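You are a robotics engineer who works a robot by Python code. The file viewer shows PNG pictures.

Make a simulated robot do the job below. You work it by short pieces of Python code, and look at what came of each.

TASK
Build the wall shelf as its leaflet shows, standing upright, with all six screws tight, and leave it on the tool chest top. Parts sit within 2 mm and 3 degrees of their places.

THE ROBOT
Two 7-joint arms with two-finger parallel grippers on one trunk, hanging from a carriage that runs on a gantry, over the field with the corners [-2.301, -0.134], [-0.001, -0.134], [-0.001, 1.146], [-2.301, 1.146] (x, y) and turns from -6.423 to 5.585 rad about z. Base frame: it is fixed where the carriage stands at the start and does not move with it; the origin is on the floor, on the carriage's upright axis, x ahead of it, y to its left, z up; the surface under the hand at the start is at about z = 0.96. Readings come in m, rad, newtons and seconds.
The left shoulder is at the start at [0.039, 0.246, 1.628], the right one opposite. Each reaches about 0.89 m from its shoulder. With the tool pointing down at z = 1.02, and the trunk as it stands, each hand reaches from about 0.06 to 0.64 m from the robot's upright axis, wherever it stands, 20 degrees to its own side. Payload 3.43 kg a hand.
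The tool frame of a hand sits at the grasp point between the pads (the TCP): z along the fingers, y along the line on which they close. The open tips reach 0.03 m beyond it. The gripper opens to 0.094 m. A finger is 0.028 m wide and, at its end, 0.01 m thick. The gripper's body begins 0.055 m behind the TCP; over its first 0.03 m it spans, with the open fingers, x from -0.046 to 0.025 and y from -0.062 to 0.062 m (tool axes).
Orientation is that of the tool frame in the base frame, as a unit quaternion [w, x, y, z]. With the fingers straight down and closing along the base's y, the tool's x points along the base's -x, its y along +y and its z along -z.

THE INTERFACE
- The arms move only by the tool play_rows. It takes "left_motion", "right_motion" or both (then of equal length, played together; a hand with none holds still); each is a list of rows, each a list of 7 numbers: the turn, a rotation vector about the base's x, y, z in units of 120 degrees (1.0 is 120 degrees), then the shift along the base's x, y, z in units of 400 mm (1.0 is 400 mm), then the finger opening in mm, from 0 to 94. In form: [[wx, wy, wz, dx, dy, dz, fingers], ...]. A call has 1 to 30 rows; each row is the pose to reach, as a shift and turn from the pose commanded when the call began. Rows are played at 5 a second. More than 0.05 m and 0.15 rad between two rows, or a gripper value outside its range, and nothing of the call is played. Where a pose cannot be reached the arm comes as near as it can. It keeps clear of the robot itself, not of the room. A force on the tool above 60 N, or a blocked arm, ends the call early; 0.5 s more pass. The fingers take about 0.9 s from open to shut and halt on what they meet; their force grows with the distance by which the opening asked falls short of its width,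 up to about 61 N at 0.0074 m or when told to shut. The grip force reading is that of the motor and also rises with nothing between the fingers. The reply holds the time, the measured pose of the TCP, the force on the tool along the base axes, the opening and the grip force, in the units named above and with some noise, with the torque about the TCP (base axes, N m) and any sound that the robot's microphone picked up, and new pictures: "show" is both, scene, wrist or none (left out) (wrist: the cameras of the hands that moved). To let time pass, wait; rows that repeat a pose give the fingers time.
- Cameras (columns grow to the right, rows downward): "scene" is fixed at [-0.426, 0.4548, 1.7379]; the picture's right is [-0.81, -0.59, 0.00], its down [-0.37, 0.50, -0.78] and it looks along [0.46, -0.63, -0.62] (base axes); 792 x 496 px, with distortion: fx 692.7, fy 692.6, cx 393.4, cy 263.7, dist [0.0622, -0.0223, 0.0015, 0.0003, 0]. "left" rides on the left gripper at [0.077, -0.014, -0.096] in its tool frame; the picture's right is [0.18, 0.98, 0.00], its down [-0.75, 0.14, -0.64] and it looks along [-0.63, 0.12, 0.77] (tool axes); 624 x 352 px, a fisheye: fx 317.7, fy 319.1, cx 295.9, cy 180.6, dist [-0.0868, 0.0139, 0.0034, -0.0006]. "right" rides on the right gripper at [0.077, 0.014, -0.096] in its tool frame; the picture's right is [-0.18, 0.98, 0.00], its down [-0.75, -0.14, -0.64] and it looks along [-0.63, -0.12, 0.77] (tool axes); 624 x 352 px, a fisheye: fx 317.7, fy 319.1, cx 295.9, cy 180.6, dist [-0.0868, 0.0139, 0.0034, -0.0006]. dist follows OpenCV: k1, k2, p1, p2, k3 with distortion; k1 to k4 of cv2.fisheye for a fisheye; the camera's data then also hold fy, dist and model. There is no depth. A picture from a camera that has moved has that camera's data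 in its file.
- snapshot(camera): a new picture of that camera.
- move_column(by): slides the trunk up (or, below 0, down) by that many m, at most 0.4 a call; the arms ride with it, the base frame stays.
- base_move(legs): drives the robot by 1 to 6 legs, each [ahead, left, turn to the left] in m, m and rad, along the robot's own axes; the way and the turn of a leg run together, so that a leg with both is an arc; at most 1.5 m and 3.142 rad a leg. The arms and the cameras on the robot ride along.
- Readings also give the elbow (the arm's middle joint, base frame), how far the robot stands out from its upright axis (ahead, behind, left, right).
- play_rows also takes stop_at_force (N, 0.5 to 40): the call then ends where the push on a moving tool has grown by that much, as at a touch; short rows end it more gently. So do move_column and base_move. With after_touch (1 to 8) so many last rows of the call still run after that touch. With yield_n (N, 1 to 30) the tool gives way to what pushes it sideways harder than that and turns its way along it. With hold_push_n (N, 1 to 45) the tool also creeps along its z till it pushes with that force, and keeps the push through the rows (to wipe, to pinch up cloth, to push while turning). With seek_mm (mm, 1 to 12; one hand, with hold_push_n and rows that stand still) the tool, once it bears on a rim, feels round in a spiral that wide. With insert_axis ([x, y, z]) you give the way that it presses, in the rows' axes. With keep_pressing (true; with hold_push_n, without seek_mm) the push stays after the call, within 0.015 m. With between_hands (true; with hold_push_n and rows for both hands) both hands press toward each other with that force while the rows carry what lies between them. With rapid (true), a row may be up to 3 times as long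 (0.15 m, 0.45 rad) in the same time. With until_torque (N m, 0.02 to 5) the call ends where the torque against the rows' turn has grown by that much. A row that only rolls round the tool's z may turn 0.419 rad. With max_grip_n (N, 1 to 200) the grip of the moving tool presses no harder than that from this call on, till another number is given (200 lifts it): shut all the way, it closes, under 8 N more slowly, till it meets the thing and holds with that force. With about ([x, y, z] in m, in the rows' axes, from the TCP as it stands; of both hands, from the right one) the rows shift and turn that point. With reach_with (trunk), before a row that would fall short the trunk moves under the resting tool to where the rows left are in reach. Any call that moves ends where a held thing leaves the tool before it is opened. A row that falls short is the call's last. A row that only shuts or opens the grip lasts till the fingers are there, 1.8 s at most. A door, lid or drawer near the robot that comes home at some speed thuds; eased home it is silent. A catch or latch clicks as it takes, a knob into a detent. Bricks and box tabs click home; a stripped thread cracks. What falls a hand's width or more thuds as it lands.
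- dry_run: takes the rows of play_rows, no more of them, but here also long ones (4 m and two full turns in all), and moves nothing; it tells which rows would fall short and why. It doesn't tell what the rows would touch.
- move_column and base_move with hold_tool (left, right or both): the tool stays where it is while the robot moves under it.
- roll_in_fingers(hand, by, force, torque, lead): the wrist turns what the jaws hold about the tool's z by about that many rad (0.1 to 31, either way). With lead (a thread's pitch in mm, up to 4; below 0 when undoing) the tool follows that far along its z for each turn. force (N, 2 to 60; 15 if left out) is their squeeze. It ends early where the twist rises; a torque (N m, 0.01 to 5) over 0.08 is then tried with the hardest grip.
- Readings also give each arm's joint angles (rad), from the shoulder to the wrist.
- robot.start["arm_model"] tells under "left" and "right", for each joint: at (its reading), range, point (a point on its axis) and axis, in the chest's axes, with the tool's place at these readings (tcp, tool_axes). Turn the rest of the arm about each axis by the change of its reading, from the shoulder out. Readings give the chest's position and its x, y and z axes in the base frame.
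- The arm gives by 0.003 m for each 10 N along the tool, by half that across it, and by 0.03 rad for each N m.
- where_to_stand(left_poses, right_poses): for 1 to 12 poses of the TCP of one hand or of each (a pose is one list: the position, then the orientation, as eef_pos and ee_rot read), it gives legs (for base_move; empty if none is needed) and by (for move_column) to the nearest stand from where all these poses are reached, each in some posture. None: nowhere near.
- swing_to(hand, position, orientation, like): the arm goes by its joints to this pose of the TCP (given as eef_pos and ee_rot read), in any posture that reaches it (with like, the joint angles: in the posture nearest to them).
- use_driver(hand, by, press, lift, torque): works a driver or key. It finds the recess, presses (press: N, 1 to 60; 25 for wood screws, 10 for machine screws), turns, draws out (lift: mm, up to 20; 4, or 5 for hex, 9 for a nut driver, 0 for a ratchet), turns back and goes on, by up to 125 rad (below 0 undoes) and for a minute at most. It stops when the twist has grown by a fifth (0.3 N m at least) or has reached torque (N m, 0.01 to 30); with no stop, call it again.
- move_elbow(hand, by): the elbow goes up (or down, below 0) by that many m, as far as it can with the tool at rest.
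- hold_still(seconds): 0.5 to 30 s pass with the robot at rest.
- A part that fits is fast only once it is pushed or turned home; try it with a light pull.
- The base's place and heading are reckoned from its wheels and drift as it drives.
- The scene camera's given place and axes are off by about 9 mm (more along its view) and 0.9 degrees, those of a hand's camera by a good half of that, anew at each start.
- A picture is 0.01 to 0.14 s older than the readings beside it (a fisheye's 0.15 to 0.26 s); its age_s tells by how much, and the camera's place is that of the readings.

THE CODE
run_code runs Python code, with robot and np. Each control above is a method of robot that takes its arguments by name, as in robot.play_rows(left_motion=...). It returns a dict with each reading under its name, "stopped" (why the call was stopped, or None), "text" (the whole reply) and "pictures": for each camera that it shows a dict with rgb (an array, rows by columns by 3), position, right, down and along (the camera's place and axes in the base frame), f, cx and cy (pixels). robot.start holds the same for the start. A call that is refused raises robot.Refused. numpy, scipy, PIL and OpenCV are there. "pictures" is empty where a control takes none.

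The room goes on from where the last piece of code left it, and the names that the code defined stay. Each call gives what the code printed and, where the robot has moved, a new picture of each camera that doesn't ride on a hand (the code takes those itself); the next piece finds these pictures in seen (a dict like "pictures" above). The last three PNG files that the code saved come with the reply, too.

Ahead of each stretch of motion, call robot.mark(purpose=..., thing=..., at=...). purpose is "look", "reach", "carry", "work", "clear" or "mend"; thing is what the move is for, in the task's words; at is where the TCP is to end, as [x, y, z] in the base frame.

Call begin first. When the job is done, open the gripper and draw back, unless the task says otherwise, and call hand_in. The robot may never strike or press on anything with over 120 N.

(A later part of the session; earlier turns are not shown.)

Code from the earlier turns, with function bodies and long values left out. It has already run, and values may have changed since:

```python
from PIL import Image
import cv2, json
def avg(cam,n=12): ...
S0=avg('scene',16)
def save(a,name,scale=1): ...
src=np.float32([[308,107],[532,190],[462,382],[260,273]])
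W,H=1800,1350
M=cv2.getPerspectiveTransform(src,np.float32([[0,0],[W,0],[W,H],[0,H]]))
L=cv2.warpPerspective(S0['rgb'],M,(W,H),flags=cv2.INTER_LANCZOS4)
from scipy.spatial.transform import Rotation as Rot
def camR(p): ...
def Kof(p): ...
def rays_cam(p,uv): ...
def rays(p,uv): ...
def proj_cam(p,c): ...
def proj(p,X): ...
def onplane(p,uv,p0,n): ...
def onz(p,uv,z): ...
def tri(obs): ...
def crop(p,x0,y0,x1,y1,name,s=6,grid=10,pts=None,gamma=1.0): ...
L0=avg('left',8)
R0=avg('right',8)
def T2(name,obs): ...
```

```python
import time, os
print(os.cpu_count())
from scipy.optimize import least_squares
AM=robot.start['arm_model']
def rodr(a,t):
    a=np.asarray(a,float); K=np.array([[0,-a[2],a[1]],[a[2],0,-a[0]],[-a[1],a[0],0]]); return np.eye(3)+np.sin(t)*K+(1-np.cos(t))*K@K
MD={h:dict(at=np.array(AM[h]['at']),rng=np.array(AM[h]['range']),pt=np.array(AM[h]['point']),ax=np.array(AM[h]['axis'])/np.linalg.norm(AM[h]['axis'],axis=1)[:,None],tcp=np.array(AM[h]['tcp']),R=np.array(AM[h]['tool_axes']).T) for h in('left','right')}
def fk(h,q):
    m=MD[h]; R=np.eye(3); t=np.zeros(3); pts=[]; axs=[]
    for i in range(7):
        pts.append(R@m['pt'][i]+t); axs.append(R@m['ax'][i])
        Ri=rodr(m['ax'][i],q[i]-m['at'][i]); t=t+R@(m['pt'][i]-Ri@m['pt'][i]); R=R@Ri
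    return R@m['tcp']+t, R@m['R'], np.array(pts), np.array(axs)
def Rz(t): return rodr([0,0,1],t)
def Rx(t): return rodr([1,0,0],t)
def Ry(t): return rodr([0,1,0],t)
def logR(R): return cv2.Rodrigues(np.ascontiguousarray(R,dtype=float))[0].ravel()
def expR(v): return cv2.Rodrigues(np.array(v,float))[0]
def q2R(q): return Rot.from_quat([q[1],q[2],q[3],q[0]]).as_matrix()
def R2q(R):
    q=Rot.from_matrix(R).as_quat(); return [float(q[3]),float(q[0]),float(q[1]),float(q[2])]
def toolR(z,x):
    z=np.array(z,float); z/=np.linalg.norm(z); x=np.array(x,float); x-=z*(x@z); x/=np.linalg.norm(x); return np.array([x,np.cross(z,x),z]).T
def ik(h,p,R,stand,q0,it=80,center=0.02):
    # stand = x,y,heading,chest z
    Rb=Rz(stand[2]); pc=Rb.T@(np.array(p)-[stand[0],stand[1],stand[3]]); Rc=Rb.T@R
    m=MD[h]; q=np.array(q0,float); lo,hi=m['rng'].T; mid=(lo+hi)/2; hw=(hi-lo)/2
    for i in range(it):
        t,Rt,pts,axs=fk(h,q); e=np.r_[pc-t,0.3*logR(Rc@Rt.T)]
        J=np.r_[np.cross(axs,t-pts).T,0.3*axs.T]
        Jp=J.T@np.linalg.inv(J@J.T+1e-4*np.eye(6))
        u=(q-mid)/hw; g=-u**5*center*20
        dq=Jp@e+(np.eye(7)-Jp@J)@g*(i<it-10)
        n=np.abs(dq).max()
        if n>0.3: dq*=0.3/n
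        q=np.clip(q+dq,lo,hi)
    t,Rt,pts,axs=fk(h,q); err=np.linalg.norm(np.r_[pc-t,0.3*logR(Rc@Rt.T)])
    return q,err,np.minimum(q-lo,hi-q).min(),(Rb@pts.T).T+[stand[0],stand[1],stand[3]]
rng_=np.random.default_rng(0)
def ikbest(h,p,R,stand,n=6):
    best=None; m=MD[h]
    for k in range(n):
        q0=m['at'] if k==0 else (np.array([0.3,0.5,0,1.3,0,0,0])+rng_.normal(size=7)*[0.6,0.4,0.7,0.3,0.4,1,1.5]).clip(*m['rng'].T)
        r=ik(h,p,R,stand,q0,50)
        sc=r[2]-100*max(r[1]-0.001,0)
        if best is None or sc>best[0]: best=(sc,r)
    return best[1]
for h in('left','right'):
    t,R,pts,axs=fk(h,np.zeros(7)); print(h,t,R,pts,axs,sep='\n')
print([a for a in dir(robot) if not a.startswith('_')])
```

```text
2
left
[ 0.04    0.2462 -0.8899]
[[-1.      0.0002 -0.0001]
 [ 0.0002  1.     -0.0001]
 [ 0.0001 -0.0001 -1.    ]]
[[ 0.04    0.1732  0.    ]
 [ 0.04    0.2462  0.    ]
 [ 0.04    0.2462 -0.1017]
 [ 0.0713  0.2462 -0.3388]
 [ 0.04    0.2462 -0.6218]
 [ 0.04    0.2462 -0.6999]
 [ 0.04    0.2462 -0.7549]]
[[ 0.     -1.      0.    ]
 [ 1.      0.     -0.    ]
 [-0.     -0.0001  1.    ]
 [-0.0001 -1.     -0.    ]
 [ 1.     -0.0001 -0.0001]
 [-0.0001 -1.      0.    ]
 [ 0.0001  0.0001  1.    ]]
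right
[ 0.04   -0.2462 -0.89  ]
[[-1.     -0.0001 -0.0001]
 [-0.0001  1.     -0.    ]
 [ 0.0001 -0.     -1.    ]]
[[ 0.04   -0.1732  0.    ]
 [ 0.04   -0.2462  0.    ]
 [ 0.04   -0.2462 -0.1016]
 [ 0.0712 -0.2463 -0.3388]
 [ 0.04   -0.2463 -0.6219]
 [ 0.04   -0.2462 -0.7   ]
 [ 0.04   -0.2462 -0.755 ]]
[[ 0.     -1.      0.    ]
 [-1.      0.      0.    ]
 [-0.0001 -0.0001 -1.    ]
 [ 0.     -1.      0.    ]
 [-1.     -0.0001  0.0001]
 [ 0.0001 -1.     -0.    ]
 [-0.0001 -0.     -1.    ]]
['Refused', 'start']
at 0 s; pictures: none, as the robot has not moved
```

```python
DN=[0,0,-1]
poses={
 'rack1':([0.525,-0.21,1.06],[toolR(DN,[0,1,0]),toolR(DN,[0,-1,0])]),
 'rack7':([0.83,-0.21,1.2],[toolR(DN,[0,1,0]),toolR(DN,[0,-1,0])]),
 'rack6':([0.78,-0.21,1.06],[toolR(DN,[0,1,0]),toolR(DN,[0,-1,0])]),
 'block':([0.43,-0.2,1.04],[toolR(DN,[0,1,0]),toolR(DN,[-1,0,0])]),
 'blockdrv':([0.43,-0.2,1.2],[toolR(DN,[0,1,0]),toolR(DN,[-1,0,0])]),
 'flat':([0.15,-0.07,0.99],[toolR([0,-1,0],[1,0,0]),toolR([0,-1,0],[-1,0,0])]),
 'div':([0.15,-0.07,1.04],[toolR([0,-1,0],[0,0,1])]),
 'side':([0.15,-0.07,1.24],[toolR([0,-1,0],[1,0,0]),toolR([0,-1,0],[-1,0,0])]),
 'dn_lo':([0.15,-0.1,1.02],[toolR(DN,[0,1,0])]),
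 'dn_hi':([0.15,-0.1,1.45],[toolR(DN,[0,1,0])]),
 'drv':([-0.25,-0.3,1.15],[toolR(DN,[0,1,0])]),
}
for stand in [(0,0.05,-1.0,1.628),(0,0.15,-1.2,1.628),(0,0.25,-1.57,1.628),(0,0.15,-1.57,1.628)]:
    print('stand',stand)
    for n,(p,Rs) in poses.items():
        s=n.ljust(9)
        for h in('left','right'):
            s+=' | '+h[0]
            for R in Rs:
                q,e,mg,pts=ikbest(h,p,R,stand,3); s+=(' ok%.2f'%mg if e<0.002 else ' X%.3f'%e)
        print(s)
```

```text
stand (0, 0.05, -1.0, 1.628)
rack1     | l ok0.46 ok0.43 | r X0.279 X0.280
rack7     | l X0.042 X0.038 | r X0.521 X0.607
rack6     | l X0.055 X0.059 | r X0.562 X0.571
block     | l ok0.42 ok0.48 | r X0.196 X0.170
blockdrv  | l ok0.07 ok0.07 | r X0.111 X0.113
flat      | l ok0.59 ok0.54 | r X0.147 X0.118
div       | l ok0.32 | r X0.124
side      | l ok0.43 ok0.42 | r X0.106 X0.105
dn_lo     | l ok0.65 | r ok0.51
dn_hi     | l X0.374 | r X0.371
drv       | l X0.301 | r ok0.25
stand (0, 0.15, -1.2, 1.628)
rack1     | l ok0.51 ok0.44 | r X0.334 X0.361
rack7     | l X0.059 X0.062 | r X0.682 X0.697
rack6     | l X0.080 X0.080 | r X0.577 X0.667
block     | l ok0.45 ok0.37 | r X0.237 X0.244
blockdrv  | l ok0.10 ok0.10 | r X0.233 X0.229
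flat      | l ok0.46 ok0.39 | r X0.114 X0.111
div       | l ok0.33 | r X0.069
side      | l ok0.47 ok0.45 | r X0.009 X0.007
dn_lo     | l ok0.56 | r ok0.42
dn_hi     | l X0.385 | r X0.293
drv       | l X0.346 | r ok0.31
stand (0, 0.25, -1.57, 1.628)
rack1     | l ok0.66 ok0.52 | r X0.522 X0.554
rack7     | l X0.088 X0.088 | r X0.908 X0.972
rack6     | l X0.104 X0.093 | r X0.874 X0.871
block     | l ok0.49 ok0.57 | r X0.435 X0.440
blockdrv  | l ok0.24 ok0.16 | r X0.485 X0.490
flat      | l ok0.31 ok0.25 | r X0.130 X0.131
div       | l ok0.30 | r X0.167
side      | l ok0.48 ok0.47 | r ok0.07 ok0.08
dn_lo     | l ok0.45 | r ok0.13
dn_hi     | l X0.067 | r X0.160
drv       | l X0.221 | r ok0.30
stand (0, 0.15, -1.57, 1.628)
rack1     | l ok0.50 ok0.56 | r X0.542 X0.642
rack7     | l X0.005 X0.005 | r X0.845 X0.819
rack6     | l X0.039 X0.037 | r X0.869 X0.816
block     | l ok0.45 ok0.37 | r X0.399 X0.397
blockdrv  | l ok0.06 ok0.15 | r X0.425 X0.425
flat      | l ok0.34 ok0.32 | r X0.114 X0.118
div       | l ok0.28 | r X0.119
side      | l ok0.38 ok0.41 | r ok0.10 X0.127
dn_lo     | l ok0.62 | r ok0.24
dn_hi     | l X0.360 | r X0.198
drv       | l X0.175 | r ok0.22
at 0 s; pictures: none, as the robot has not moved
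```

```python
rs=[robot.snapshot(camera='left') for i in range(10)]
print(rs[0].keys()); print(rs[0]['text'])
for r in rs: print(r.get('time_s'),r.get('left_eef_pos'),r.get('left_ee_rot'),r['pictures']['left']['position'],r['pictures']['left']['along'])
print('leaflet top',onplane(S0,[[532,190]],[-0.096,0,0],[1,0,0]))
crop(S0,490,240,700,470,'a.png',6)
crop(S0,170,240,330,400,'b.png',7)
```

```text
dict_keys(['stopped', 'text', 'taken', 'pictures'])
taken
None None None [ 0.4602 -0.021   1.3779] [ 0.6322  0.1169 -0.766 ]
None None None [ 0.4602 -0.021   1.3779] [ 0.6322  0.1169 -0.766 ]
None None None [ 0.4602 -0.021   1.3779] [ 0.6322  0.1169 -0.766 ]
None None None [ 0.4602 -0.021   1.3779] [ 0.6322  0.1169 -0.766 ]
None None None [ 0.4602 -0.021   1.3779] [ 0.6322  0.1169 -0.766 ]
None None None [ 0.4602 -0.021   1.3779] [ 0.6322  0.1169 -0.766 ]
None None None [ 0.4602 -0.021   1.3779] [ 0.6322  0.1169 -0.766 ]
None None None [ 0.4602 -0.021   1.3779] [ 0.6322  0.1169 -0.766 ]
None None None [ 0.4602 -0.021   1.3779] [ 0.6322  0.1169 -0.766 ]
None None None [ 0.4602 -0.021   1.3779] [ 0.6322  0.1169 -0.766 ]
leaflet top [[-0.096  -0.3265  1.2153]]
at 0 s; pictures: a.png, b.png
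```

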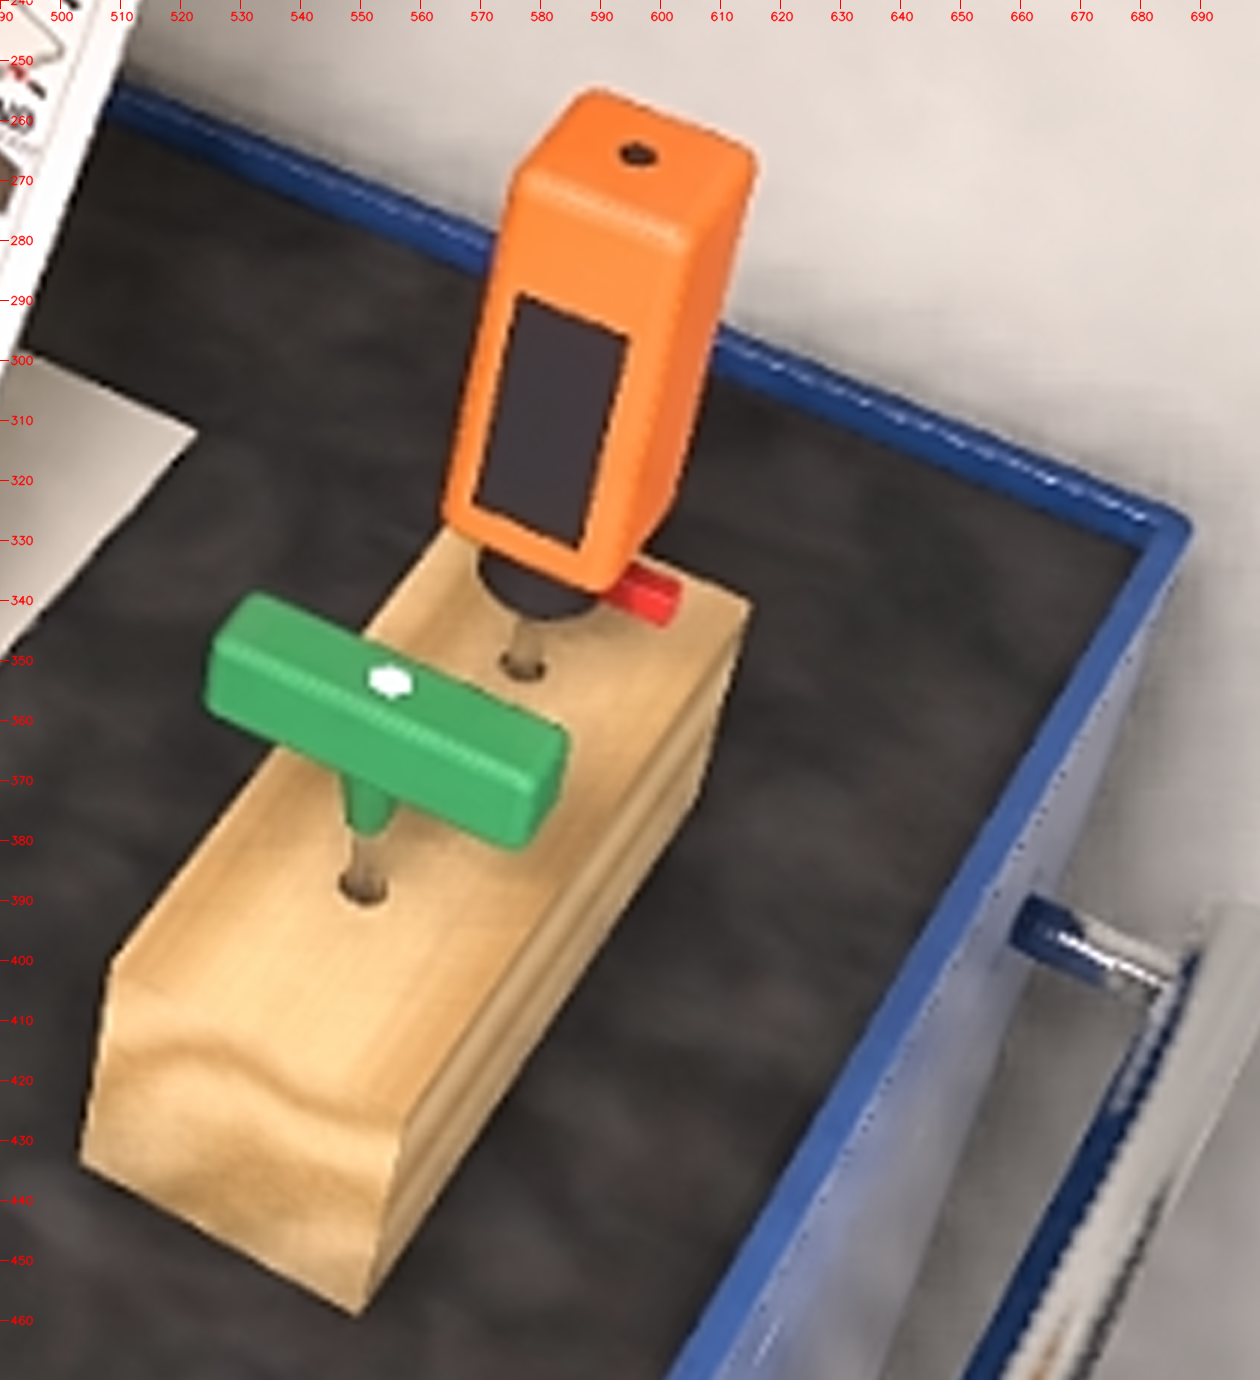

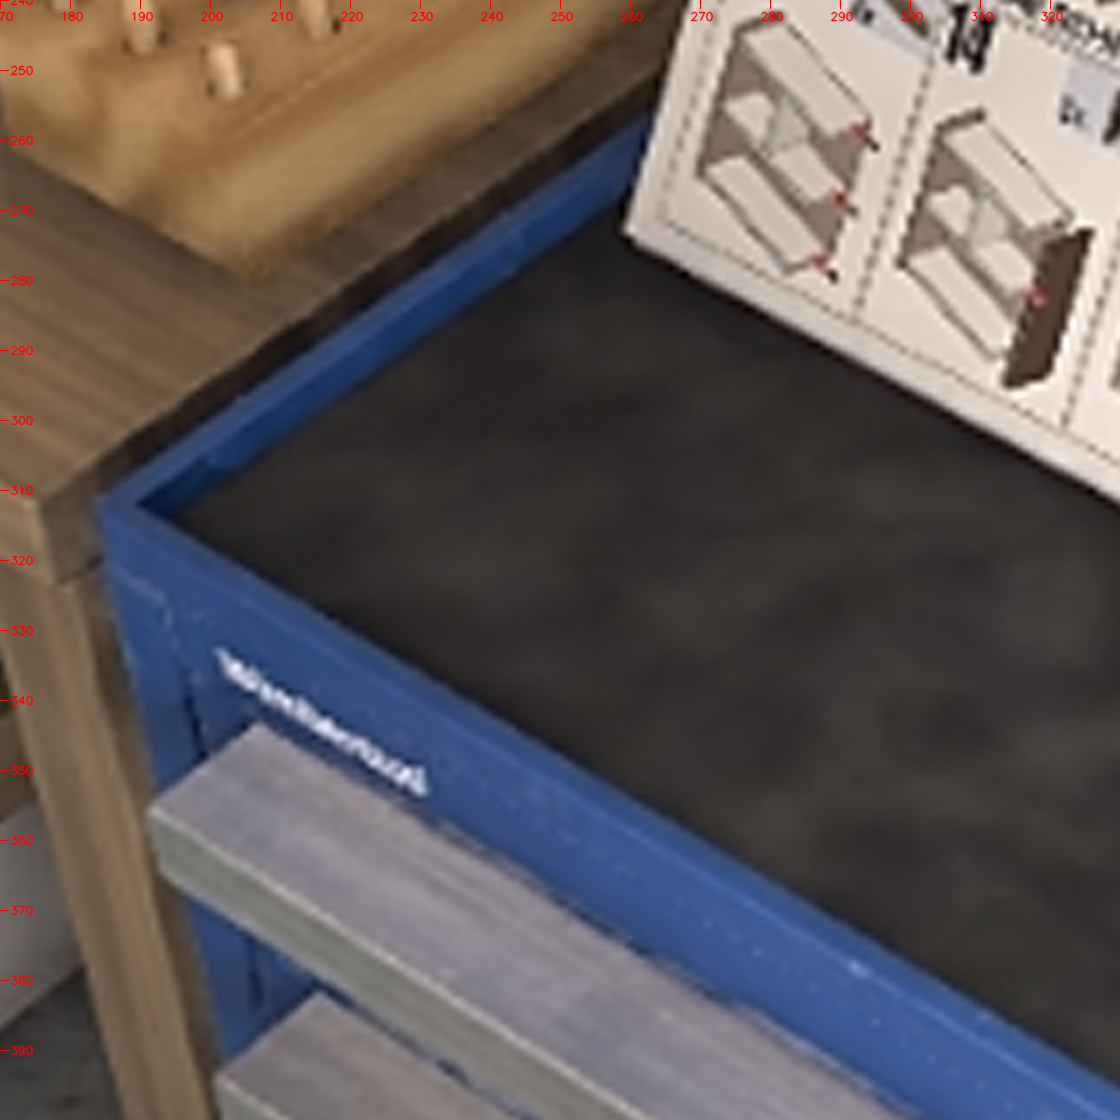

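```python
class St: pass
G=St(); G.r=robot.start; G.grip={'left':94.,'right':94.}; G.log=[]; G.epoch=0; G.mounts={'left':[],'right':[]}
MOUNT={}
for h,p0 in(('left',L0),('right',R0)):
    Rt=MD[h]['R']; U,_,Vt=np.linalg.svd(Rt.T@camR(p0)); 
    MOUNT[h]=(np.array([0.077,-0.014 if h=='left' else 0.014,-0.096]),U@Vt)
def ortho(R):
    U,_,Vt=np.linalg.svd(R); return U@Vt
def tool_from_pic(h,p):
    R=ortho(camR(p))@MOUNT[h][1].T; return p['position']-R@MOUNT[h][0],R
def pose(h):
    p=robot.snapshot(camera=h)['pictures'][h]; return tool_from_pic(h,p)
def lerp(A,B,t):
    return (A[0]+(B[0]-A[0])*t, expR(logR(B[1]@A[1].T)*t)@A[1], A[2]+(B[2]-A[2])*t)
def dense(W,blend=0.06,n=24):
    W=[(np.array(w[0],float),w[1],float(w[2]))+tuple(w[3:]) for w in W]
    out=[W[0][:3]]; cur=W[0][:3]
    def sl(A,B): return max(np.linalg.norm(B[0]-A[0]),0.3*np.linalg.norm(logR(B[1]@A[1].T)),1e-6)
    for i in range(1,len(W)):
        if i<len(W)-1:
            bl=W[i][3] if len(W[i])>3 else blend
            a=min(0.5,bl/sl(W[i-1],W[i])); b=min(0.5,bl/sl(W[i],W[i+1]))
            A=lerp(W[i-1],W[i],1-a); B=lerp(W[i],W[i+1],b)
            out+=[lerp(cur,A,t) for t in np.linspace(0,1,n)[1:]]
            out+=[lerp(lerp(A,W[i],t),lerp(W[i],B,t),t) for t in np.linspace(0,1,n//2)[1:]]
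            cur=B
        else: out+=[lerp(cur,W[i],t) for t in np.linspace(0,1,n)[1:]]
    return out
def cost(D,v,w):
    c=[0]
    for A,B in zip(D[:-1],D[1:]): c.append(c[-1]+max(np.linalg.norm(B[0]-A[0])/v,np.linalg.norm(logR(B[1]@A[1].T))/w,abs(B[2]-A[2])/25,1e-9))
    return np.array(c)
def prof(N):
    vel=np.minimum(1,np.minimum((np.arange(N)+1)/2.5,(N-np.arange(N))/3.0)); return np.cumsum(vel)
def nrows(c):
    N=1
    while prof(N)[-1]<c[-1]: N+=1
    return N
def sample(D,c,N):
    s=prof(N); s=s/s[-1]*c[-1]; out=[]
    for x in s:
        i=min(max(np.searchsorted(c,x),1),len(c)-1); out.append(lerp(D[i-1],D[i],min(1,(x-c[i-1])/(c[i]-c[i-1]))))
    return out
def torows(S,P0):
    return [[float(x) for x in np.r_[logR(s[1]@P0[1].T)/(2*np.pi/3),(s[0]-P0[0])/0.4,min(94,max(0,s[2]))]] for s in S]
def plan(v=0.045,w=0.14,blend=0.06,N=None,**hands):
    D={};C={};P0={}
    for h,W in hands.items():
        p,R=pose(h); P0[h]=(p,R,G.grip[h]); WW=[P0[h]]
        for x in W:
            x=list(x)+[None]*(3-len(x)); WW.append(tuple(WW[-1][k] if x[k] is None else x[k] for k in range(3))+tuple(x[3:]))
        D[h]=dense(WW,blend); C[h]=cost(D[h],v,w)
    N=max([nrows(C[h]) for h in hands]+[N or 1])
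    return {h:(P0[h],sample(D[h],C[h],N)) for h in hands}
def stand():
    x,y,t=G.r['robot x, y, heading']; c=G.r['chest position']; return (c[0],c[1],t,c[2])
def brief(r,hs=('left','right')):
    print('t',r['time_s'],'stopped:',r['stopped'])
    known=set(robot.start.keys())
    for l in r['text'].split('\n'):
        k=l.split(':')[0]
        if k not in known: print('  >',l)
    for h in hs: print(' ',h,'p',r[h+'_eef_pos'],'F',r[h+'_force'],'T',r[h+'_ft_torque'],'open',r[h+'_opening'],'gf',r[h+'_grasp_force'],'q',r[h+'_joint angles'],'el',r[h+'_elbow'])
def took(r,hs=('left','right'),quiet=False):
    G.r=r; G.log.append({k:v for k,v in r.items() if k!='pictures'})
    if not quiet: brief(r,hs)
    return r
def run(PL,hold=0,quiet=False,**kw):
    N=len(next(iter(PL.values()))[1]); PL={h:(P0,S+[S[-1]]*hold) for h,(P0,S) in PL.items()}; N+=hold
    k=int(np.ceil(N/30)); cuts=np.linspace(0,N,k+1).round().astype(int)
    for a,b in zip(cuts[:-1],cuts[1:]):
        args={h+'_motion':torows(S[a:b],P0 if a==0 else S[a-1]) for h,(P0,S) in PL.items()}
        r=took(robot.play_rows(**args,**kw),PL.keys(),quiet)
        for h,(P0,S) in PL.items(): G.grip[h]=S[b-1][2]
        if r['stopped']: break
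    return r
def dry(PL):
    N=len(next(iter(PL.values()))[1]); idx=np.unique(np.linspace(0,N-1,min(N,30)).round().astype(int))
    r=robot.dry_run(**{h+'_motion':torows([S[i] for i in idx],P0) for h,(P0,S) in PL.items()}); print(N,'rows; dry:',r['text']); return r
def simq(PL,st=None,show=4):
    st=st or stand()
    for h,(P0,S) in PL.items():
        q=np.array(G.r[h+'_joint angles']); print(h)
        for i,s in enumerate(S):
            q,e,mg,pts=ik(h,s[0],s[1],st,q,14,0.02)
            if i%show==show-1 or i==len(S)-1 or e>0.003: print(' ',i,s[0].round(3),'e%.3f mg%.2f'%(e,mg),q.round(2),'el',pts[3].round(2),'wr',pts[5].round(2))
def look(cam,n=4):
    p=avg(cam,n); p['epoch']=G.epoch; p['cam']=cam
    if cam!='scene': p['tool']=tool_from_pic(cam,p)
    return p
for p_,c_ in((S0,'scene'),(L0,'left'),(R0,'right')):
    p_['epoch']=0; p_['cam']=c_
    if c_!='scene': p_['tool']=tool_from_pic(c_,p_)
print(MOUNT)
Y0=0.17
d=np.array([0.33,-0.10,0]); d/=np.linalg.norm(d); a=np.radians(55)
Rpark=toolR(d*np.cos(a)+[0,0,-np.sin(a)],-d); campark=np.array([-0.16,0.0,1.2]); ppark=campark-Rpark@MOUNT['right'][0]
print(ppark,ikbest('right',ppark,Rpark,(0,Y0,-np.pi/2,1.628)))
Rb=Rz(np.pi/2); pb=Rb@(ppark-[0,Y0,0]); Rpb=Rb@Rpark; print(pb)
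RD=toolR(DN,[-1,0,0])
PL=plan(right=[([0.40,-0.40,1.16],RD),([0.43,-0.2,1.19],Ry(-0.2)@RD),([0.32,-0.09,1.18],lerp((0*pb,RD,0),(0*pb,Rpb,0),0.6)[1]),(pb,Rpb)],left=[([0.32,0.528,1.28],RD,40)])
simq(PL,show=2); dry(PL)
```

```text
{'left': (array([ 0.077, -0.014, -0.096]), array([[ 0.1818, -0.7533, -0.6321],
       [ 0.9833,  0.1394,  0.1168],
       [ 0.0001, -0.6428,  0.7661]])), 'right': (array([ 0.077,  0.014, -0.096]), array([[-0.1824, -0.7536, -0.6316],
       [ 0.9832, -0.14  , -0.1169],
       [-0.0004, -0.6423,  0.7665]]))}
[-0.051  -0.0477  1.1655] (array([-0.2068,  0.6964, -0.6958,  2.254 , -0.7724, -0.7944,  0.5069]), np.float64(2.133075126106637e-16), np.float64(0.2593116591022828), array([[-0.1732,  0.13  ,  1.628 ],
       [-0.2462,  0.13  ,  1.628 ],
       [-0.3113,  0.1461,  1.5517],
       [-0.4482,  0.1625,  1.3561],
       [-0.2314, -0.0213,  1.3381],
       [-0.1553, -0.0161,  1.3212],
       [-0.1251, -0.0252,  1.2761]]))
[ 0.2177 -0.051   1.1655]
right
  1 [ 0.382 -0.395  1.053] e0.000 mg0.47 [ 0.    0.07  0.52  1.49 -0.95 -1.5   0.42] el [ 0.07 -0.28  1.29] wr [ 0.38 -0.39  1.24]
  3 [ 0.397 -0.391  1.138] e0.000 mg0.21 [ 0.1  -0.13  0.67  1.74 -0.77 -1.8   0.1 ] el [ 0.1  -0.22  1.29] wr [ 0.4  -0.39  1.33]
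  5 [ 0.413 -0.316  1.173] e0.000 mg0.21 [-0.01 -0.15  0.38  1.92 -0.46 -1.79  0.05] el [ 0.06 -0.21  1.29] wr [ 0.4  -0.32  1.36]
  7 [ 0.423 -0.229  1.185] e0.000 mg0.28 [-0.09 -0.05  0.04  1.99 -0.24 -1.73  0.17] el [ 0.04 -0.23  1.29] wr [ 0.39 -0.23  1.37]
  9 [ 0.395 -0.165  1.187] e0.000 mg0.32 [-0.21 -0.08 -0.1   2.08 -0.15 -1.64 -0.01] el [ 0.   -0.22  1.29] wr [ 0.35 -0.18  1.37]
  11 [ 0.357 -0.127  1.183] e0.000 mg0.23 [-0.34 -0.17 -0.13  2.15 -0.07 -1.58 -0.39] el [-0.04 -0.18  1.3 ] wr [ 0.31 -0.17  1.36]
  13 [ 0.316 -0.092  1.179] e0.000 mg0.10 [-0.49 -0.3  -0.16  2.2   0.07 -1.53 -0.86] el [-0.08 -0.14  1.33] wr [ 0.28 -0.15  1.35]
  14 [ 0.293 -0.08   1.176] e0.006 mg0.00 [-0.59 -0.4  -0.16  2.23  0.17 -1.49 -1.19] el [-0.11 -0.11  1.35] wr [ 0.25 -0.15  1.35]
  15 [ 0.268 -0.07   1.173] e0.064 mg0.00 [-0.66 -0.4  -0.16  2.25  0.44 -1.47 -1.71] el [-0.13 -0.11  1.36] wr [ 0.22 -0.17  1.33]
  16 [ 0.243 -0.061  1.169] e0.096 mg0.00 [-0.64 -0.4  -0.19  2.25  0.97 -1.5  -2.38] el [-0.12 -0.11  1.36] wr [ 0.2  -0.19  1.32]
  17 [ 0.226 -0.054  1.167] e0.080 mg0.00 [-0.55 -0.4  -0.22  2.21  1.47 -1.57 -2.91] el [-0.1  -0.11  1.35] wr [ 0.19 -0.18  1.32]
  18 [ 0.218 -0.051  1.166] e0.087 mg0.00 [-0.57 -0.4  -0.21  2.21  1.47 -1.59 -2.98] el [-0.1  -0.11  1.35] wr [ 0.19 -0.19  1.32]
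left
  1 [0.522 0.03  1.282] e0.005 mg0.00 [ 0.49 -0.14 -0.49  1.51  0.26 -2.01  0.26] el [0.22 0.18 1.35] wr [0.52 0.03 1.47]
  2 [0.509 0.061 1.282] e0.018 mg0.00 [ 0.44 -0.09 -0.46  1.61  0.25 -2.01  0.23] el [0.21 0.2  1.33] wr [0.51 0.06 1.47]
  3 [0.497 0.093 1.282] e0.028 mg0.00 [ 0.38 -0.04 -0.41  1.71  0.23 -2.01  0.2 ] el [0.19 0.22 1.33] wr [0.5  0.09 1.47]
  4 [0.484 0.124 1.281] e0.037 mg0.00 [ 0.33 -0.01 -0.36  1.79  0.21 -2.01  0.16] el [0.18 0.23 1.32] wr [0.48 0.12 1.47]
  5 [0.472 0.155 1.281] e0.044 mg0.00 [ 0.28  0.02 -0.29  1.86  0.18 -2.01  0.12] el [0.16 0.24 1.31] wr [0.47 0.15 1.47]
  6 [0.459 0.186 1.281] e0.050 mg0.00 [ 0.23  0.04 -0.22  1.93  0.16 -2.01  0.07] el [0.15 0.25 1.3 ] wr [0.46 0.19 1.47]
  7 [0.446 0.217 1.281] e0.054 mg0.00 [ 0.18  0.06 -0.15  1.98  0.15 -2.01  0.01] el [0.13 0.26 1.3 ] wr [0.45 0.22 1.47]
  8 [0.434 0.248 1.281] e0.058 mg0.00 [ 0.14  0.07 -0.07  2.03  0.14 -2.01 -0.06] el [0.12 0.27 1.3 ] wr [0.43 0.25 1.47]
  9 [0.421 0.279 1.281] e0.060 mg0.00 [ 0.1   0.08  0.02  2.07  0.14 -2.01 -0.14] el [0.11 0.27 1.3 ] wr [0.42 0.28 1.47]
  10 [0.408 0.31  1.281] e0.062 mg0.00 [ 0.07  0.09  0.1   2.09  0.14 -2.01 -0.22] el [0.1  0.28 1.29] wr [0.41 0.31 1.47]
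  11 [0.396 0.341 1.281] e0.063 mg0.00 [ 0.05  0.09  0.19  2.11  0.14 -2.01 -0.31] el [0.09 0.28 1.29] wr [0.4  0.34 1.47]
  12 [0.383 0.372 1.281] e0.063 mg0.00 [ 0.04  0.09  0.29  2.12  0.13 -2.01 -0.4 ] el [0.08 0.29 1.29] wr [0.38 0.37 1.47]
  13 [0.371 0.404 1.28 ] e0.063 mg0.00 [ 0.03  0.09  0.38  2.12  0.13 -2.01 -0.49] el [0.08 0.29 1.29] wr [0.37 0.4  1.47]
  14 [0.358 0.435 1.28 ] e0.062 mg0.00 [ 0.03  0.1   0.47  2.11  0.12 -2.01 -0.58] el [0.08 0.29 1.29] wr [0.36 0.43 1.47]
  15 [0.345 0.466 1.28 ] e0.061 mg0.00 [ 0.04  0.1   0.56  2.09  0.12 -2.01 -0.67] el [0.08 0.3  1.29] wr [0.34 0.47 1.47]
  16 [0.333 0.497 1.28 ] e0.058 mg0.00 [ 0.05  0.12  0.65  2.06  0.1  -2.01 -0.75] el [0.08 0.3  1.3 ] wr [0.33 0.5  1.47]
  17 [0.324 0.518 1.28 ] e0.056 mg0.00 [ 0.07  0.13  0.71  2.03  0.09 -2.01 -0.8 ] el [0.09 0.31 1.3 ] wr [0.32 0.52 1.47]
  18 [0.32  0.528 1.28 ] e0.055 mg0.00 [ 0.07  0.13  0.74  2.02  0.08 -2.01 -0.82] el [0.09 0.31 1.3 ] wr [0.32 0.53 1.47]
19 rows; dry: left hand would fall short: row 3, 4, 5, 6, 7, 8, 9, 10, 11, 12, 13, 14, 15, 16, 17, 18, 19 (row 3: joint 6 at its end (1 is at the shoulder); short by 0.033 m and 0.0 rad; another posture of the arm reaches the last pose; with reach_with the robot looks for a place from which the rows are in reach)
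right hand would fall short: row 5, 6, 7, 8, 9, 15, 16, 17, 18, 19 (row 5: the arm would meet the robot's body; short by 0.009 m and 0.0 rad; another posture of the arm reaches the last pose; with reach_with the robot looks for a place from which the rows are in reach)
at 0 s; pictures: scene
```

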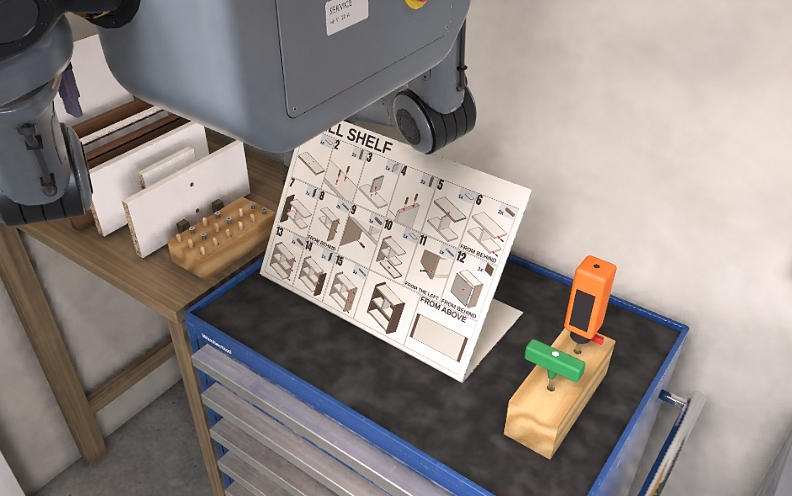

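```python
Lw=[([0.34,0.53,1.19],Ry(-0.15)@RD,40)]
def tryit(PL,show=3):
    simq(PL,show=show); dry(PL)
R1=Ry(-0.45)@RD; R2=Rz(0.2)@Ry(-1.0)@RD
PL=plan(right=[([0.41,-0.40,1.10],Ry(-0.15)@RD),([0.47,-0.38,1.24],R1),([0.46,-0.24,1.33],R2)],left=Lw)
tryit(PL)
```

```text
right
  2 [ 0.398 -0.397  1.069] e0.000 mg0.47 [-0.01  0.07  0.53  1.55 -0.97 -1.43  0.44] el [ 0.06 -0.29  1.29] wr [ 0.38 -0.4   1.26]
  5 [ 0.436 -0.391  1.16 ] e0.000 mg0.25 [ 0.11 -0.15  0.72  1.8  -0.91 -1.57  0.17] el [ 0.1  -0.21  1.29] wr [ 0.38 -0.39  1.34]
  8 [ 0.466 -0.361  1.246] e0.000 mg0.04 [ 0.18 -0.36  0.77  2.04 -0.73 -1.57 -0.13] el [ 0.12 -0.15  1.31] wr [ 0.37 -0.36  1.41]
  9 [ 0.467 -0.338  1.267] e0.036 mg0.00 [ 0.18 -0.4   0.79  2.12 -0.69 -1.52 -0.24] el [ 0.12 -0.13  1.32] wr [ 0.36 -0.36  1.43]
  10 [ 0.465 -0.314  1.283] e0.108 mg0.00 [ 0.2  -0.4   0.83  2.21 -0.68 -1.48 -0.37] el [ 0.12 -0.13  1.32] wr [ 0.34 -0.37  1.46]
  11 [ 0.464 -0.289  1.298] e0.182 mg0.00 [ 0.21 -0.4   0.83  2.32 -0.58 -1.45 -0.57] el [ 0.13 -0.13  1.32] wr [ 0.32 -0.38  1.49]
  12 [ 0.462 -0.265  1.314] e0.228 mg0.00 [ 0.15 -0.4   0.7   2.4  -0.31 -1.41 -0.87] el [ 0.11 -0.13  1.32] wr [ 0.3  -0.37  1.51]
  13 [ 0.461 -0.248  1.325] e0.246 mg0.00 [ 0.1  -0.4   0.53  2.44  0.09 -1.37 -1.25] el [ 0.1  -0.13  1.31] wr [ 0.3  -0.35  1.52]
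  14 [ 0.46 -0.24  1.33] e0.249 mg0.00 [ 0.14 -0.4   0.42  2.45  0.63 -1.37 -1.74] el [ 0.11 -0.13  1.32] wr [ 0.29 -0.35  1.52]
left
  2 [0.504 0.083 1.267] e0.004 mg0.00 [ 0.38 -0.05 -0.44  1.66  0.26 -2.01  0.19] el [0.19 0.22 1.33] wr [0.5  0.08 1.46]
  3 [0.489 0.123 1.26 ] e0.005 mg0.00 [ 0.31  0.01 -0.38  1.76  0.26 -2.01  0.13] el [0.17 0.24 1.31] wr [0.48 0.12 1.45]
  5 [0.46  0.205 1.246] e0.000 mg0.01 [ 0.15  0.09 -0.22  1.91  0.26 -2.   -0.02] el [0.12 0.27 1.3 ] wr [0.45 0.2  1.44]
  8 [0.415 0.327 1.225] e0.000 mg0.08 [-0.02  0.09  0.1   2.02  0.3  -1.93 -0.38] el [0.06 0.28 1.29] wr [0.4  0.33 1.41]
  11 [0.37  0.449 1.204] e0.000 mg0.15 [-0.04  0.03  0.48  1.97  0.37 -1.86 -0.83] el [0.05 0.27 1.29] wr [0.35 0.45 1.39]
  14 [0.34 0.53 1.19] e0.000 mg0.19 [ 0.04  0.02  0.74  1.86  0.39 -1.81 -1.11] el [0.08 0.28 1.29] wr [0.31 0.53 1.38]
15 rows; dry: left hand would fall short: row 3, 4, 5, 6, 7, 8, 9, 10, 11, 12, 13, 14, 15 (row 3: the arm would meet the robot's body; short by 0.018 m and 0.0 rad; another posture of the arm reaches the last pose; with reach_with the robot looks for a place from which the rows are in reach)
right hand would fall short: row 11, 12, 13, 14, 15 (row 11: the arm would meet the robot's body; short by 0.029 m and 0.105 rad; another posture of the arm reaches the last pose; with reach_with the robot looks for a place from which the rows are in reach)
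at 0 s; pictures: scene
```

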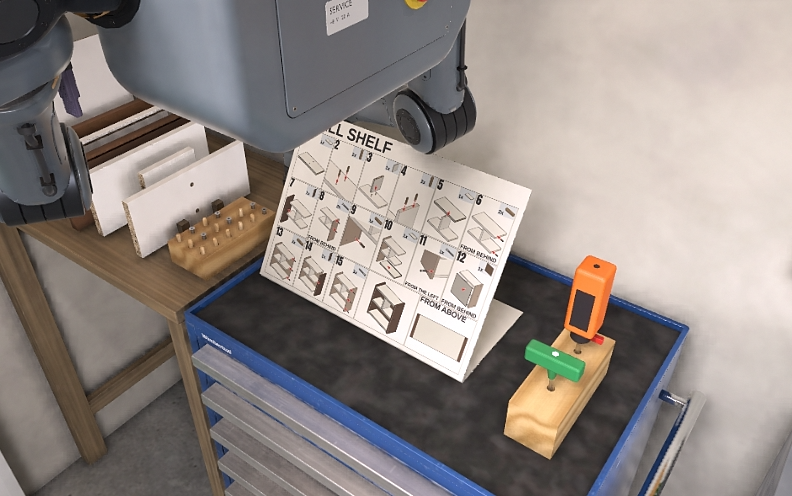

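```python
def box(lo,hi,R=None,c=None):
    lo=np.array(lo,float); hi=np.array(hi,float); R=np.eye(3) if R is None else R; c=np.zeros(3) if c is None else np.array(c,float)
    return (c+R@((lo+hi)/2),R,(hi-lo)/2)
def sdbox(b,X):
    q=np.abs((X-b[0])@b[1])-b[2]; return np.linalg.norm(np.maximum(q,0),axis=1)+np.minimum(q.max(1),0)
ENV={'chest':box([-0.33,-0.485,0],[0.345,-0.02,0.96]),'rimF':box([-0.33,-0.032,0.9],[0.345,-0.02,0.977]),'rimL':box([0.333,-0.485,0.9],[0.345,-0.02,0.977]),
 'handles':box([-0.3,-0.02,0],[0.315,0.02,0.93]),'table':box([0.355,-0.49,0.9],[1.1,-0.02,0.962]),'wall':box([-2,-1,0],[2,-0.5,3]),
 'leaf':box([-0.098,-0.004,0],[0.332,0,0.30],Rx(np.radians(31)),[0,-0.172,0.96]),
 'rack':box([0.515,-0.355,0.9],[0.785,-0.07,1.10]),'back':box([0.815,-0.345,0.9],[0.83,-0.075,1.24]),'block':box([0.385,-0.29,0.9],[0.478,-0.10,1.022]),
 'dblock':box([-0.262,-0.33,0.9],[-0.188,-0.12,1.03]),'driver':box([-0.26,-0.29,0.9],[-0.2,-0.235,1.18]),'key':box([-0.27,-0.2,0.9],[-0.18,-0.16,1.10])}
def gridpts(lo,hi,st=0.012):
    ax=[np.linspace(a,b,max(2,int((b-a)/st)+1)) for a,b in zip(lo,hi)]; return np.array(np.meshgrid(*ax)).reshape(3,-1).T
def handpts(h,g):
    g=g/2000; out=[]
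    for s in(1,-1):
        out.append(gridpts([-0.014,g,0.003],[0.014,g+0.01,0.03])*[1,s,1]); out.append(gridpts([-0.014,g,-0.055],[0.014,g+0.018,0.003])*[1,s,1])
    out.append(gridpts([-0.046,-0.062,-0.085],[0.025,0.062,-0.055],0.02)); X=np.vstack(out); r=np.zeros(len(X))
    X=np.vstack([X,[[0,0,-0.11],[0,0,-0.15],[0,0,-0.19],MOUNT[h][0]+[0.008,0,-0.01],[0.045,0,-0.115]]]); r=np.r_[r,0.06,0.055,0.06,0.026,0.025]
    return X,r
def bodypts(h,q,st,g=94):
    t,R,pts,_=fk(h,q); Rb=Rz(st[2]); o=np.array([st[0],st[1],st[3]]); X,r=handpts(h,g); X=X@R.T+t
    A=np.vstack([pts[3]+np.outer(np.linspace(0,1,8),pts[4]-pts[3]),pts[1]+np.outer(np.linspace(0,1,6),pts[3]-pts[1])])
    return np.vstack([X,A])@Rb.T+o,np.r_[r,np.full(len(A),0.058)],Rb@t+o,Rb@R
def clear(h,q,st,g=94,skip=()):
    X,r,t,R=bodypts(h,q,st,g); ds={k:(sdbox(b,X)-r).min() for k,b in ENV.items() if k not in skip}; k=min(ds,key=ds.get); return k,ds[k],t
def simswing(h,qa,qb,st,g=94,n=11):
    for s in np.linspace(0,1,n):
        q=np.array(qa)*(1-s)+np.array(qb)*s; k,d,t=clear(h,q,st,g); print('  %.1f'%s,t.round(3),k,'%.3f'%d)
def swivels(h,p,R,st,n=40):
    out=[]; m=MD[h]
    for k in range(n):
        q0=(np.array([0.3,0.7,0,1.3,0,0,0])+rng_.normal(size=7)*[0.6,0.6,0.9,0.3,0.6,1,1.5]).clip(*m['rng'].T)
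        q,e,mg,pts=ik(h,p,R,st,q0,30,0.0)
        if e<0.001 and mg>0.03 and not any(np.abs(q-o[0]).max()<0.25 for o in out): out.append((q,mg,pts[3]))
    out.sort(key=lambda o:o[0][1]); return out
st0=(0,0,0,1.628); stA=(-0.005,Y0,-np.pi/2,1.628)
qa,e,mg,_=ik('right',[0.40,-0.40,1.11],Ry(-0.1)@RD,st0,G.r['right_joint angles'],60,0.0); print(qa,e)
for q,mg,el in swivels('right',ppark,Rpark,stA): print(q,mg,el)
qb=ikbest('right',ppark,Rpark,stA)[0]; simswing('right',qa,qb,st0)
print('left')
for q,mg,el in swivels('left',[0.528,-0.17,1.19],toolR(DN,[0,1,0]),stA): print(q,mg,el)
print('flat')
for q,mg,el in swivels('left',[0.18,-0.05,1.0],toolR([0,-1,-0.25],[-1,0,0]),stA): print(q,mg,el)
print('div up')
for q,mg,el in swivels('left',[0.18,-0.07,1.04],toolR([0,-1,0],[0,0,1]),stA): print(q,mg,el)
```

```text
[ 0.0914 -0.0644  0.7175  1.64   -1.1257 -1.6181  0.4065] 0.0
[-0.5614 -0.0367 -0.0444  2.2087 -1.3546 -1.033   0.112 ] 0.11145718322557241 [-0.2374  0.2838  1.3248]
[-0.3071  0.5794 -0.5606  2.2441 -0.8692 -0.8365  0.4371] 0.26914345238039417 [-0.4228  0.1932  1.3411]
[ 0.0648  0.8293 -1.0346  2.2574 -0.5935 -0.7628  0.6288] 0.2558208668209465 [-0.4829  0.098   1.3809]
[ 0.2813  0.884  -1.2884  2.2614 -0.4811 -0.741   0.7068] 0.25182301975418353 [-0.4941  0.0556  1.4017]
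[ 0.576   0.8991 -1.6271  2.2652 -0.343  -0.7206  0.8022] 0.24805275757516876 [-0.497   0.0033  1.4297]
  0.0 [ 0.4  -0.4   1.11] wall 0.011
  0.1 [ 0.43  -0.395  1.136] wall 0.020
  0.2 [ 0.454 -0.376  1.159] leaf 0.021
  0.3 [ 0.47  -0.345  1.175] leaf 0.015
  0.4 [ 0.475 -0.305  1.185] leaf 0.010
  0.5 [ 0.467 -0.258  1.188] leaf 0.015
  0.6 [ 0.444 -0.208  1.186] leaf 0.034
  0.7 [ 0.407 -0.159  1.179] wall 0.054
  0.8 [ 0.356 -0.114  1.171] wall 0.035
  0.9 [ 0.292 -0.076  1.166] wall 0.016
  1.0 [ 0.218 -0.046  1.166] wall -0.002
left
[ 0.1896 -0.0185  0.9665  1.7848 -0.5059 -1.9191 -0.4766] 0.08799733758745765 [0.2607 0.0486 1.2983]
[ 0.0718  0.0607  0.7686  1.8039 -0.0198 -1.8978 -0.7516] 0.1093548940026623 [0.2835 0.0834 1.2937]
[ 0.025   0.1201  0.6647  1.7994  0.2445 -1.9026 -0.9014] 0.10456736864516802 [0.301  0.097  1.2947]
[-0.0235  0.2293  0.5112  1.7736  0.6345 -1.9323 -1.1211] 0.07479568568630413 [0.3331 0.1104 1.301 ]
[-0.0368  1.2918 -0.2251  1.6674 -1.3352 -0.3026  1.6579] 0.13089601343278034 [0.5649 0.1032 1.5269]
[ 0.6539  1.4628 -1.126   1.7093 -1.1158 -0.1474  1.7614] 0.3503149991272525 [0.5749 0.08   1.5849]
[ 0.9137  1.4712 -1.4136  1.7146 -1.0851 -0.1286  1.7769] 0.38095726980544886 [0.5752 0.076  1.5925]
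[-0.9706  1.8656  0.1967  1.7601 -0.7635  0.0288  1.9487] 0.18133128711687818 [0.5636 0.0266 1.6615]
[-0.9397  2.1688 -0.139   1.7931 -0.3836  0.1333  2.1613] 0.21226856017086437 [ 0.5236 -0.0394  1.7134]
flat
[-0.6566 -0.3202  0.3612  1.309  -0.5712  0.6153  1.0718] 0.08123982002815039 [0.1451 0.3052 1.3527]
[-0.7016 -0.2072  0.144   1.3425 -0.2816  0.6667  1.271 ] 0.19422042300366968 [0.1759 0.3209 1.3541]
[-0.7106 -0.0822 -0.073   1.3529  0.0368  0.6818  1.4879] 0.31925126505946283 [0.2111 0.3264 1.3519]
[-0.6794  0.0437 -0.2951  1.3354  0.3633  0.6563  1.7106] 0.44512732410122285 [0.2469 0.3196 1.3456]
[-0.6266  0.1366 -0.4803  1.3019  0.6138  0.6043  1.8834] 0.5253518337660721 [0.273  0.3054 1.3383]
[-0.4623  0.2814 -0.8814  1.1986  1.0444  0.4138  2.186 ] 0.4216694082357062 [0.3121 0.2603 1.3218]
div up
[-0.5196 -0.363   0.5923  1.1697 -1.0155  0.7343  2.3453] 0.03844684416502736 [0.1373 0.2677 1.3348]
[-0.4021  0.2276 -0.895   1.09    1.2317  0.6094 -2.4035] 0.2343850803032581 [0.2938 0.2433 1.3116]
[-0.2901  0.2638 -1.1456  0.994   1.435   0.4224 -2.2696] 0.031072548502496522 [0.302  0.2133 1.3038]
at 0 s; pictures: none, as the robot has not moved
```

```python
PL=plan(right=[([0.40,-0.40,1.09],Ry(-0.1)@RD),([0.46,-0.385,1.21],Ry(-0.4)@RD)])
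simq(PL,show=3); dry(PL)
qa=np.array(G.r['right_joint angles'])
for s in PL['right'][1]: qa=ik('right',s[0],s[1],st0,qa,14,0.0)[0]
qb,e,mg,pts=ik('right',ppark,Rpark,stA,[-0.38,0.42,-0.4,2.24,-1.0,-0.9,0.35],30,0.0); print(qa,qb,e,pts[3])
simswing('right',qa,qb,st0)
ql,e,mg,pts=ik('left',[0.528,-0.17,1.19],toolR(DN,[0,1,0]),stA,[0.025,0.12,0.66,1.8,0.24,-1.9,-0.9],30,0.0); print(ql,e)
simswing('left',G.r['left_joint angles'],ql,st0,n=6)
def arcleg(dx,dy,phi):
    if abs(phi)<1e-6: return [dx,dy,0.]
    V=np.array([[np.sin(phi),-(1-np.cos(phi))],[1-np.cos(phi),np.sin(phi)]])/phi; a=np.linalg.solve(V,[dx,dy]); return [float(a[0]),float(a[1]),float(phi)]
def arcpos(st,leg,s):
    phi=leg[2]*s+1e-9; V=np.array([[np.sin(phi),-(1-np.cos(phi))],[1-np.cos(phi),np.sin(phi)]])/phi; d=Rz(st[2])[:2,:2]@V@(np.array(leg[:2])*s); return (st[0]+d[0],st[1]+d[1],st[2]+phi,st[3])
def legto(x,y,th,st=None):
    st=st or stand(); d=Rz(st[2])[:2,:2].T@np.array([x-st[0],y-st[1]]); return arcleg(d[0],d[1],th-st[2])
leg=legto(*stA[:3],st0); print(leg)
for s in np.linspace(0,1,9):
    st=arcpos(st0,leg,s); print(np.round(st,3),clear('left',ql,st),clear('right',qb,st))
```

```text
right
  2 [ 0.403 -0.397  1.092] e0.000 mg0.40 [ 0.03 -0.    0.61  1.62 -0.98 -1.51  0.37] el [ 0.07 -0.26  1.29] wr [ 0.38 -0.4   1.28]
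  5 [ 0.454 -0.387  1.197] e0.000 mg0.18 [ 0.15 -0.22  0.75  1.88 -0.83 -1.58  0.06] el [ 0.11 -0.19  1.3 ] wr [ 0.39 -0.39  1.37]
  6 [ 0.46  -0.385  1.21 ] e0.000 mg0.16 [ 0.16 -0.24  0.75  1.91 -0.77 -1.58 -0.  ] el [ 0.12 -0.19  1.3 ] wr [ 0.39 -0.38  1.38]
7 rows; dry: every row is in reach
[ 0.2446 -0.2355  0.8575  1.864  -1.1816 -1.6072  0.3008] [-0.412   0.4299 -0.4005  2.2363 -0.9966 -0.8803  0.3489] 1.6653345369377348e-16 [-0.3814  0.229   1.3296]
  0.0 [ 0.46  -0.385  1.21 ] wall 0.034
  0.1 [ 0.47  -0.379  1.224] wall 0.039
  0.2 [ 0.478 -0.363  1.233] wall 0.049
  0.3 [ 0.48  -0.336  1.236] leaf 0.047
  0.4 [ 0.475 -0.302  1.233] leaf 0.035
  0.5 [ 0.461 -0.261  1.225] leaf 0.025
  0.6 [ 0.437 -0.216  1.212] leaf 0.021
  0.7 [ 0.4   -0.169  1.197] leaf 0.024
  0.8 [ 0.35  -0.124  1.182] leaf 0.033
  0.9 [ 0.289 -0.082  1.171] leaf 0.046
  1.0 [ 0.218 -0.046  1.166] leaf 0.055
[ 0.0253  0.1195  0.6656  1.7995  0.2422 -1.9025 -0.9001] 2.482534153247273e-16
  0.0 [ 0.537 -0.007  1.283] rack 0.153
  0.2 [0.54  0.087 1.248] rack 0.157
  0.4 [0.524 0.194 1.214] rack 0.223
  0.6 [0.485 0.309 1.189] rack 0.326
  0.8 [0.422 0.425 1.178] rimF 0.378
  1.0 [0.34  0.533 1.19 ] rimF 0.397
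[-0.13744467859455345, 0.12959069696057898, -1.5707963267948966]
[0.    0.    0.    1.628] ('rimF', np.float64(0.39706700185023464), array([0.34 , 0.533, 1.19 ])) ('leaf', np.float64(0.054698319942535996), array([ 0.2177, -0.046 ,  1.1655]))
[-0.015  0.018 -0.196  1.628] ('rimF', np.float64(0.39538039626017024), array([0.422 , 0.4742, 1.19  ])) ('leaf', np.float64(0.05496747487782525), array([ 0.189 , -0.0698,  1.1655]))
[-0.027  0.038 -0.393  1.628] ('rimF', np.float64(0.38783895418318654), array([0.4909, 0.4005, 1.19  ])) ('leaf', np.float64(0.06893367137907686), array([ 0.1563, -0.0876,  1.1655]))
[-0.035  0.061 -0.589  1.628] ('rack', np.float64(0.3345472400986993), array([0.5441, 0.3149, 1.19  ])) ('leaf', np.float64(0.08929578649142006), array([ 0.1207, -0.0986,  1.1655]))
[-0.038  0.084 -0.785  1.628] ('rack', np.float64(0.24761092546758565), array([0.5796, 0.2204, 1.19  ])) ('driver', np.float64(0.10229887014828776), array([ 0.0837, -0.1025,  1.1655]))
[-0.036  0.107 -0.982  1.628] ('rack', np.float64(0.15932450682742502), array([0.596 , 0.1209, 1.19  ])) ('leaf', np.float64(0.10627154392682611), array([ 0.0466, -0.099 ,  1.1655]))
[-0.03   0.13  -1.178  1.628] ('rack', np.float64(0.08162373927465841), array([0.5926, 0.0201, 1.19  ])) ('leaf', np.float64(0.11253202937822707), array([ 0.0109, -0.0885,  1.1655]))
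[-0.019  0.151 -1.374  1.628] ('rack', np.float64(0.05999994370270528), array([ 0.5697, -0.0781,  1.19  ])) ('leaf', np.float64(0.1264385979863159), array([-0.0221, -0.0711,  1.1655]))
[-0.005  0.17  -1.571  1.628] ('rack', np.float64(0.059999953081020296), array([ 0.528, -0.17 ,  1.19 ])) ('key', np.float64(0.12648806277935387), array([-0.051 , -0.0477,  1.1655]))
at 0 s; pictures: scene
```

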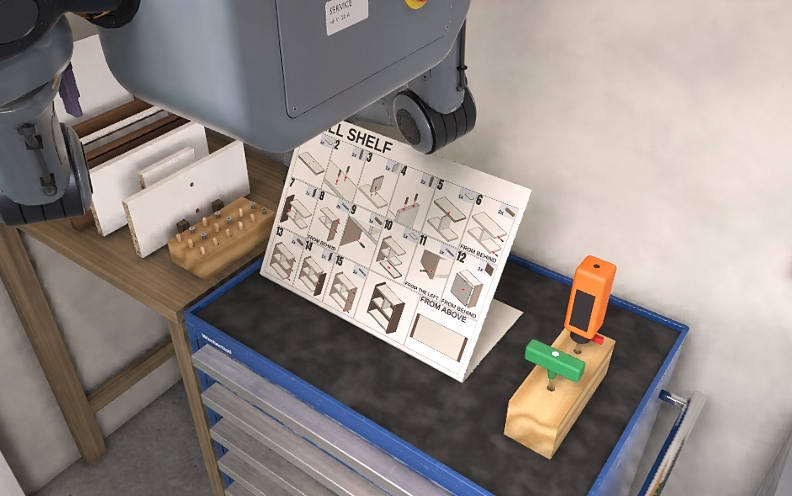

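```python
robot.mark(purpose='clear',thing='right hand from behind the leaflet',at=[0.218,-0.046,1.166])
r=run(PL)
R1=look('right',6); print(R1['tool'],r['chest position'],r['trunk travel left (down, up)'])
save(R1['rgb'],'r.png',2)
```

```text
t 1.9 stopped: None
  > right joints allow a turn about the tool's z of: [0.0, -3.491]
  right p [0.4577, -0.3862, 1.209] F [0.6, 0.3, -0.6] T [-0.03, 0.04, -0.04] open 0.0939 gf 0.1 q [0.234, -0.239, 0.852, 1.869, -1.133, -1.599, 0.255] el [0.1363, -0.1894, 1.3084]
(array([ 0.4598, -0.385 ,  1.2085]), array([[-0.9201, -0.0008,  0.3916],
       [ 0.0002,  1.    ,  0.0026],
       [-0.3916,  0.0025, -0.9201]])) [-0.0004, 0.0001, 1.6276] [-0.781, 0.0]
at 2 s; pictures: scene, r.png
```

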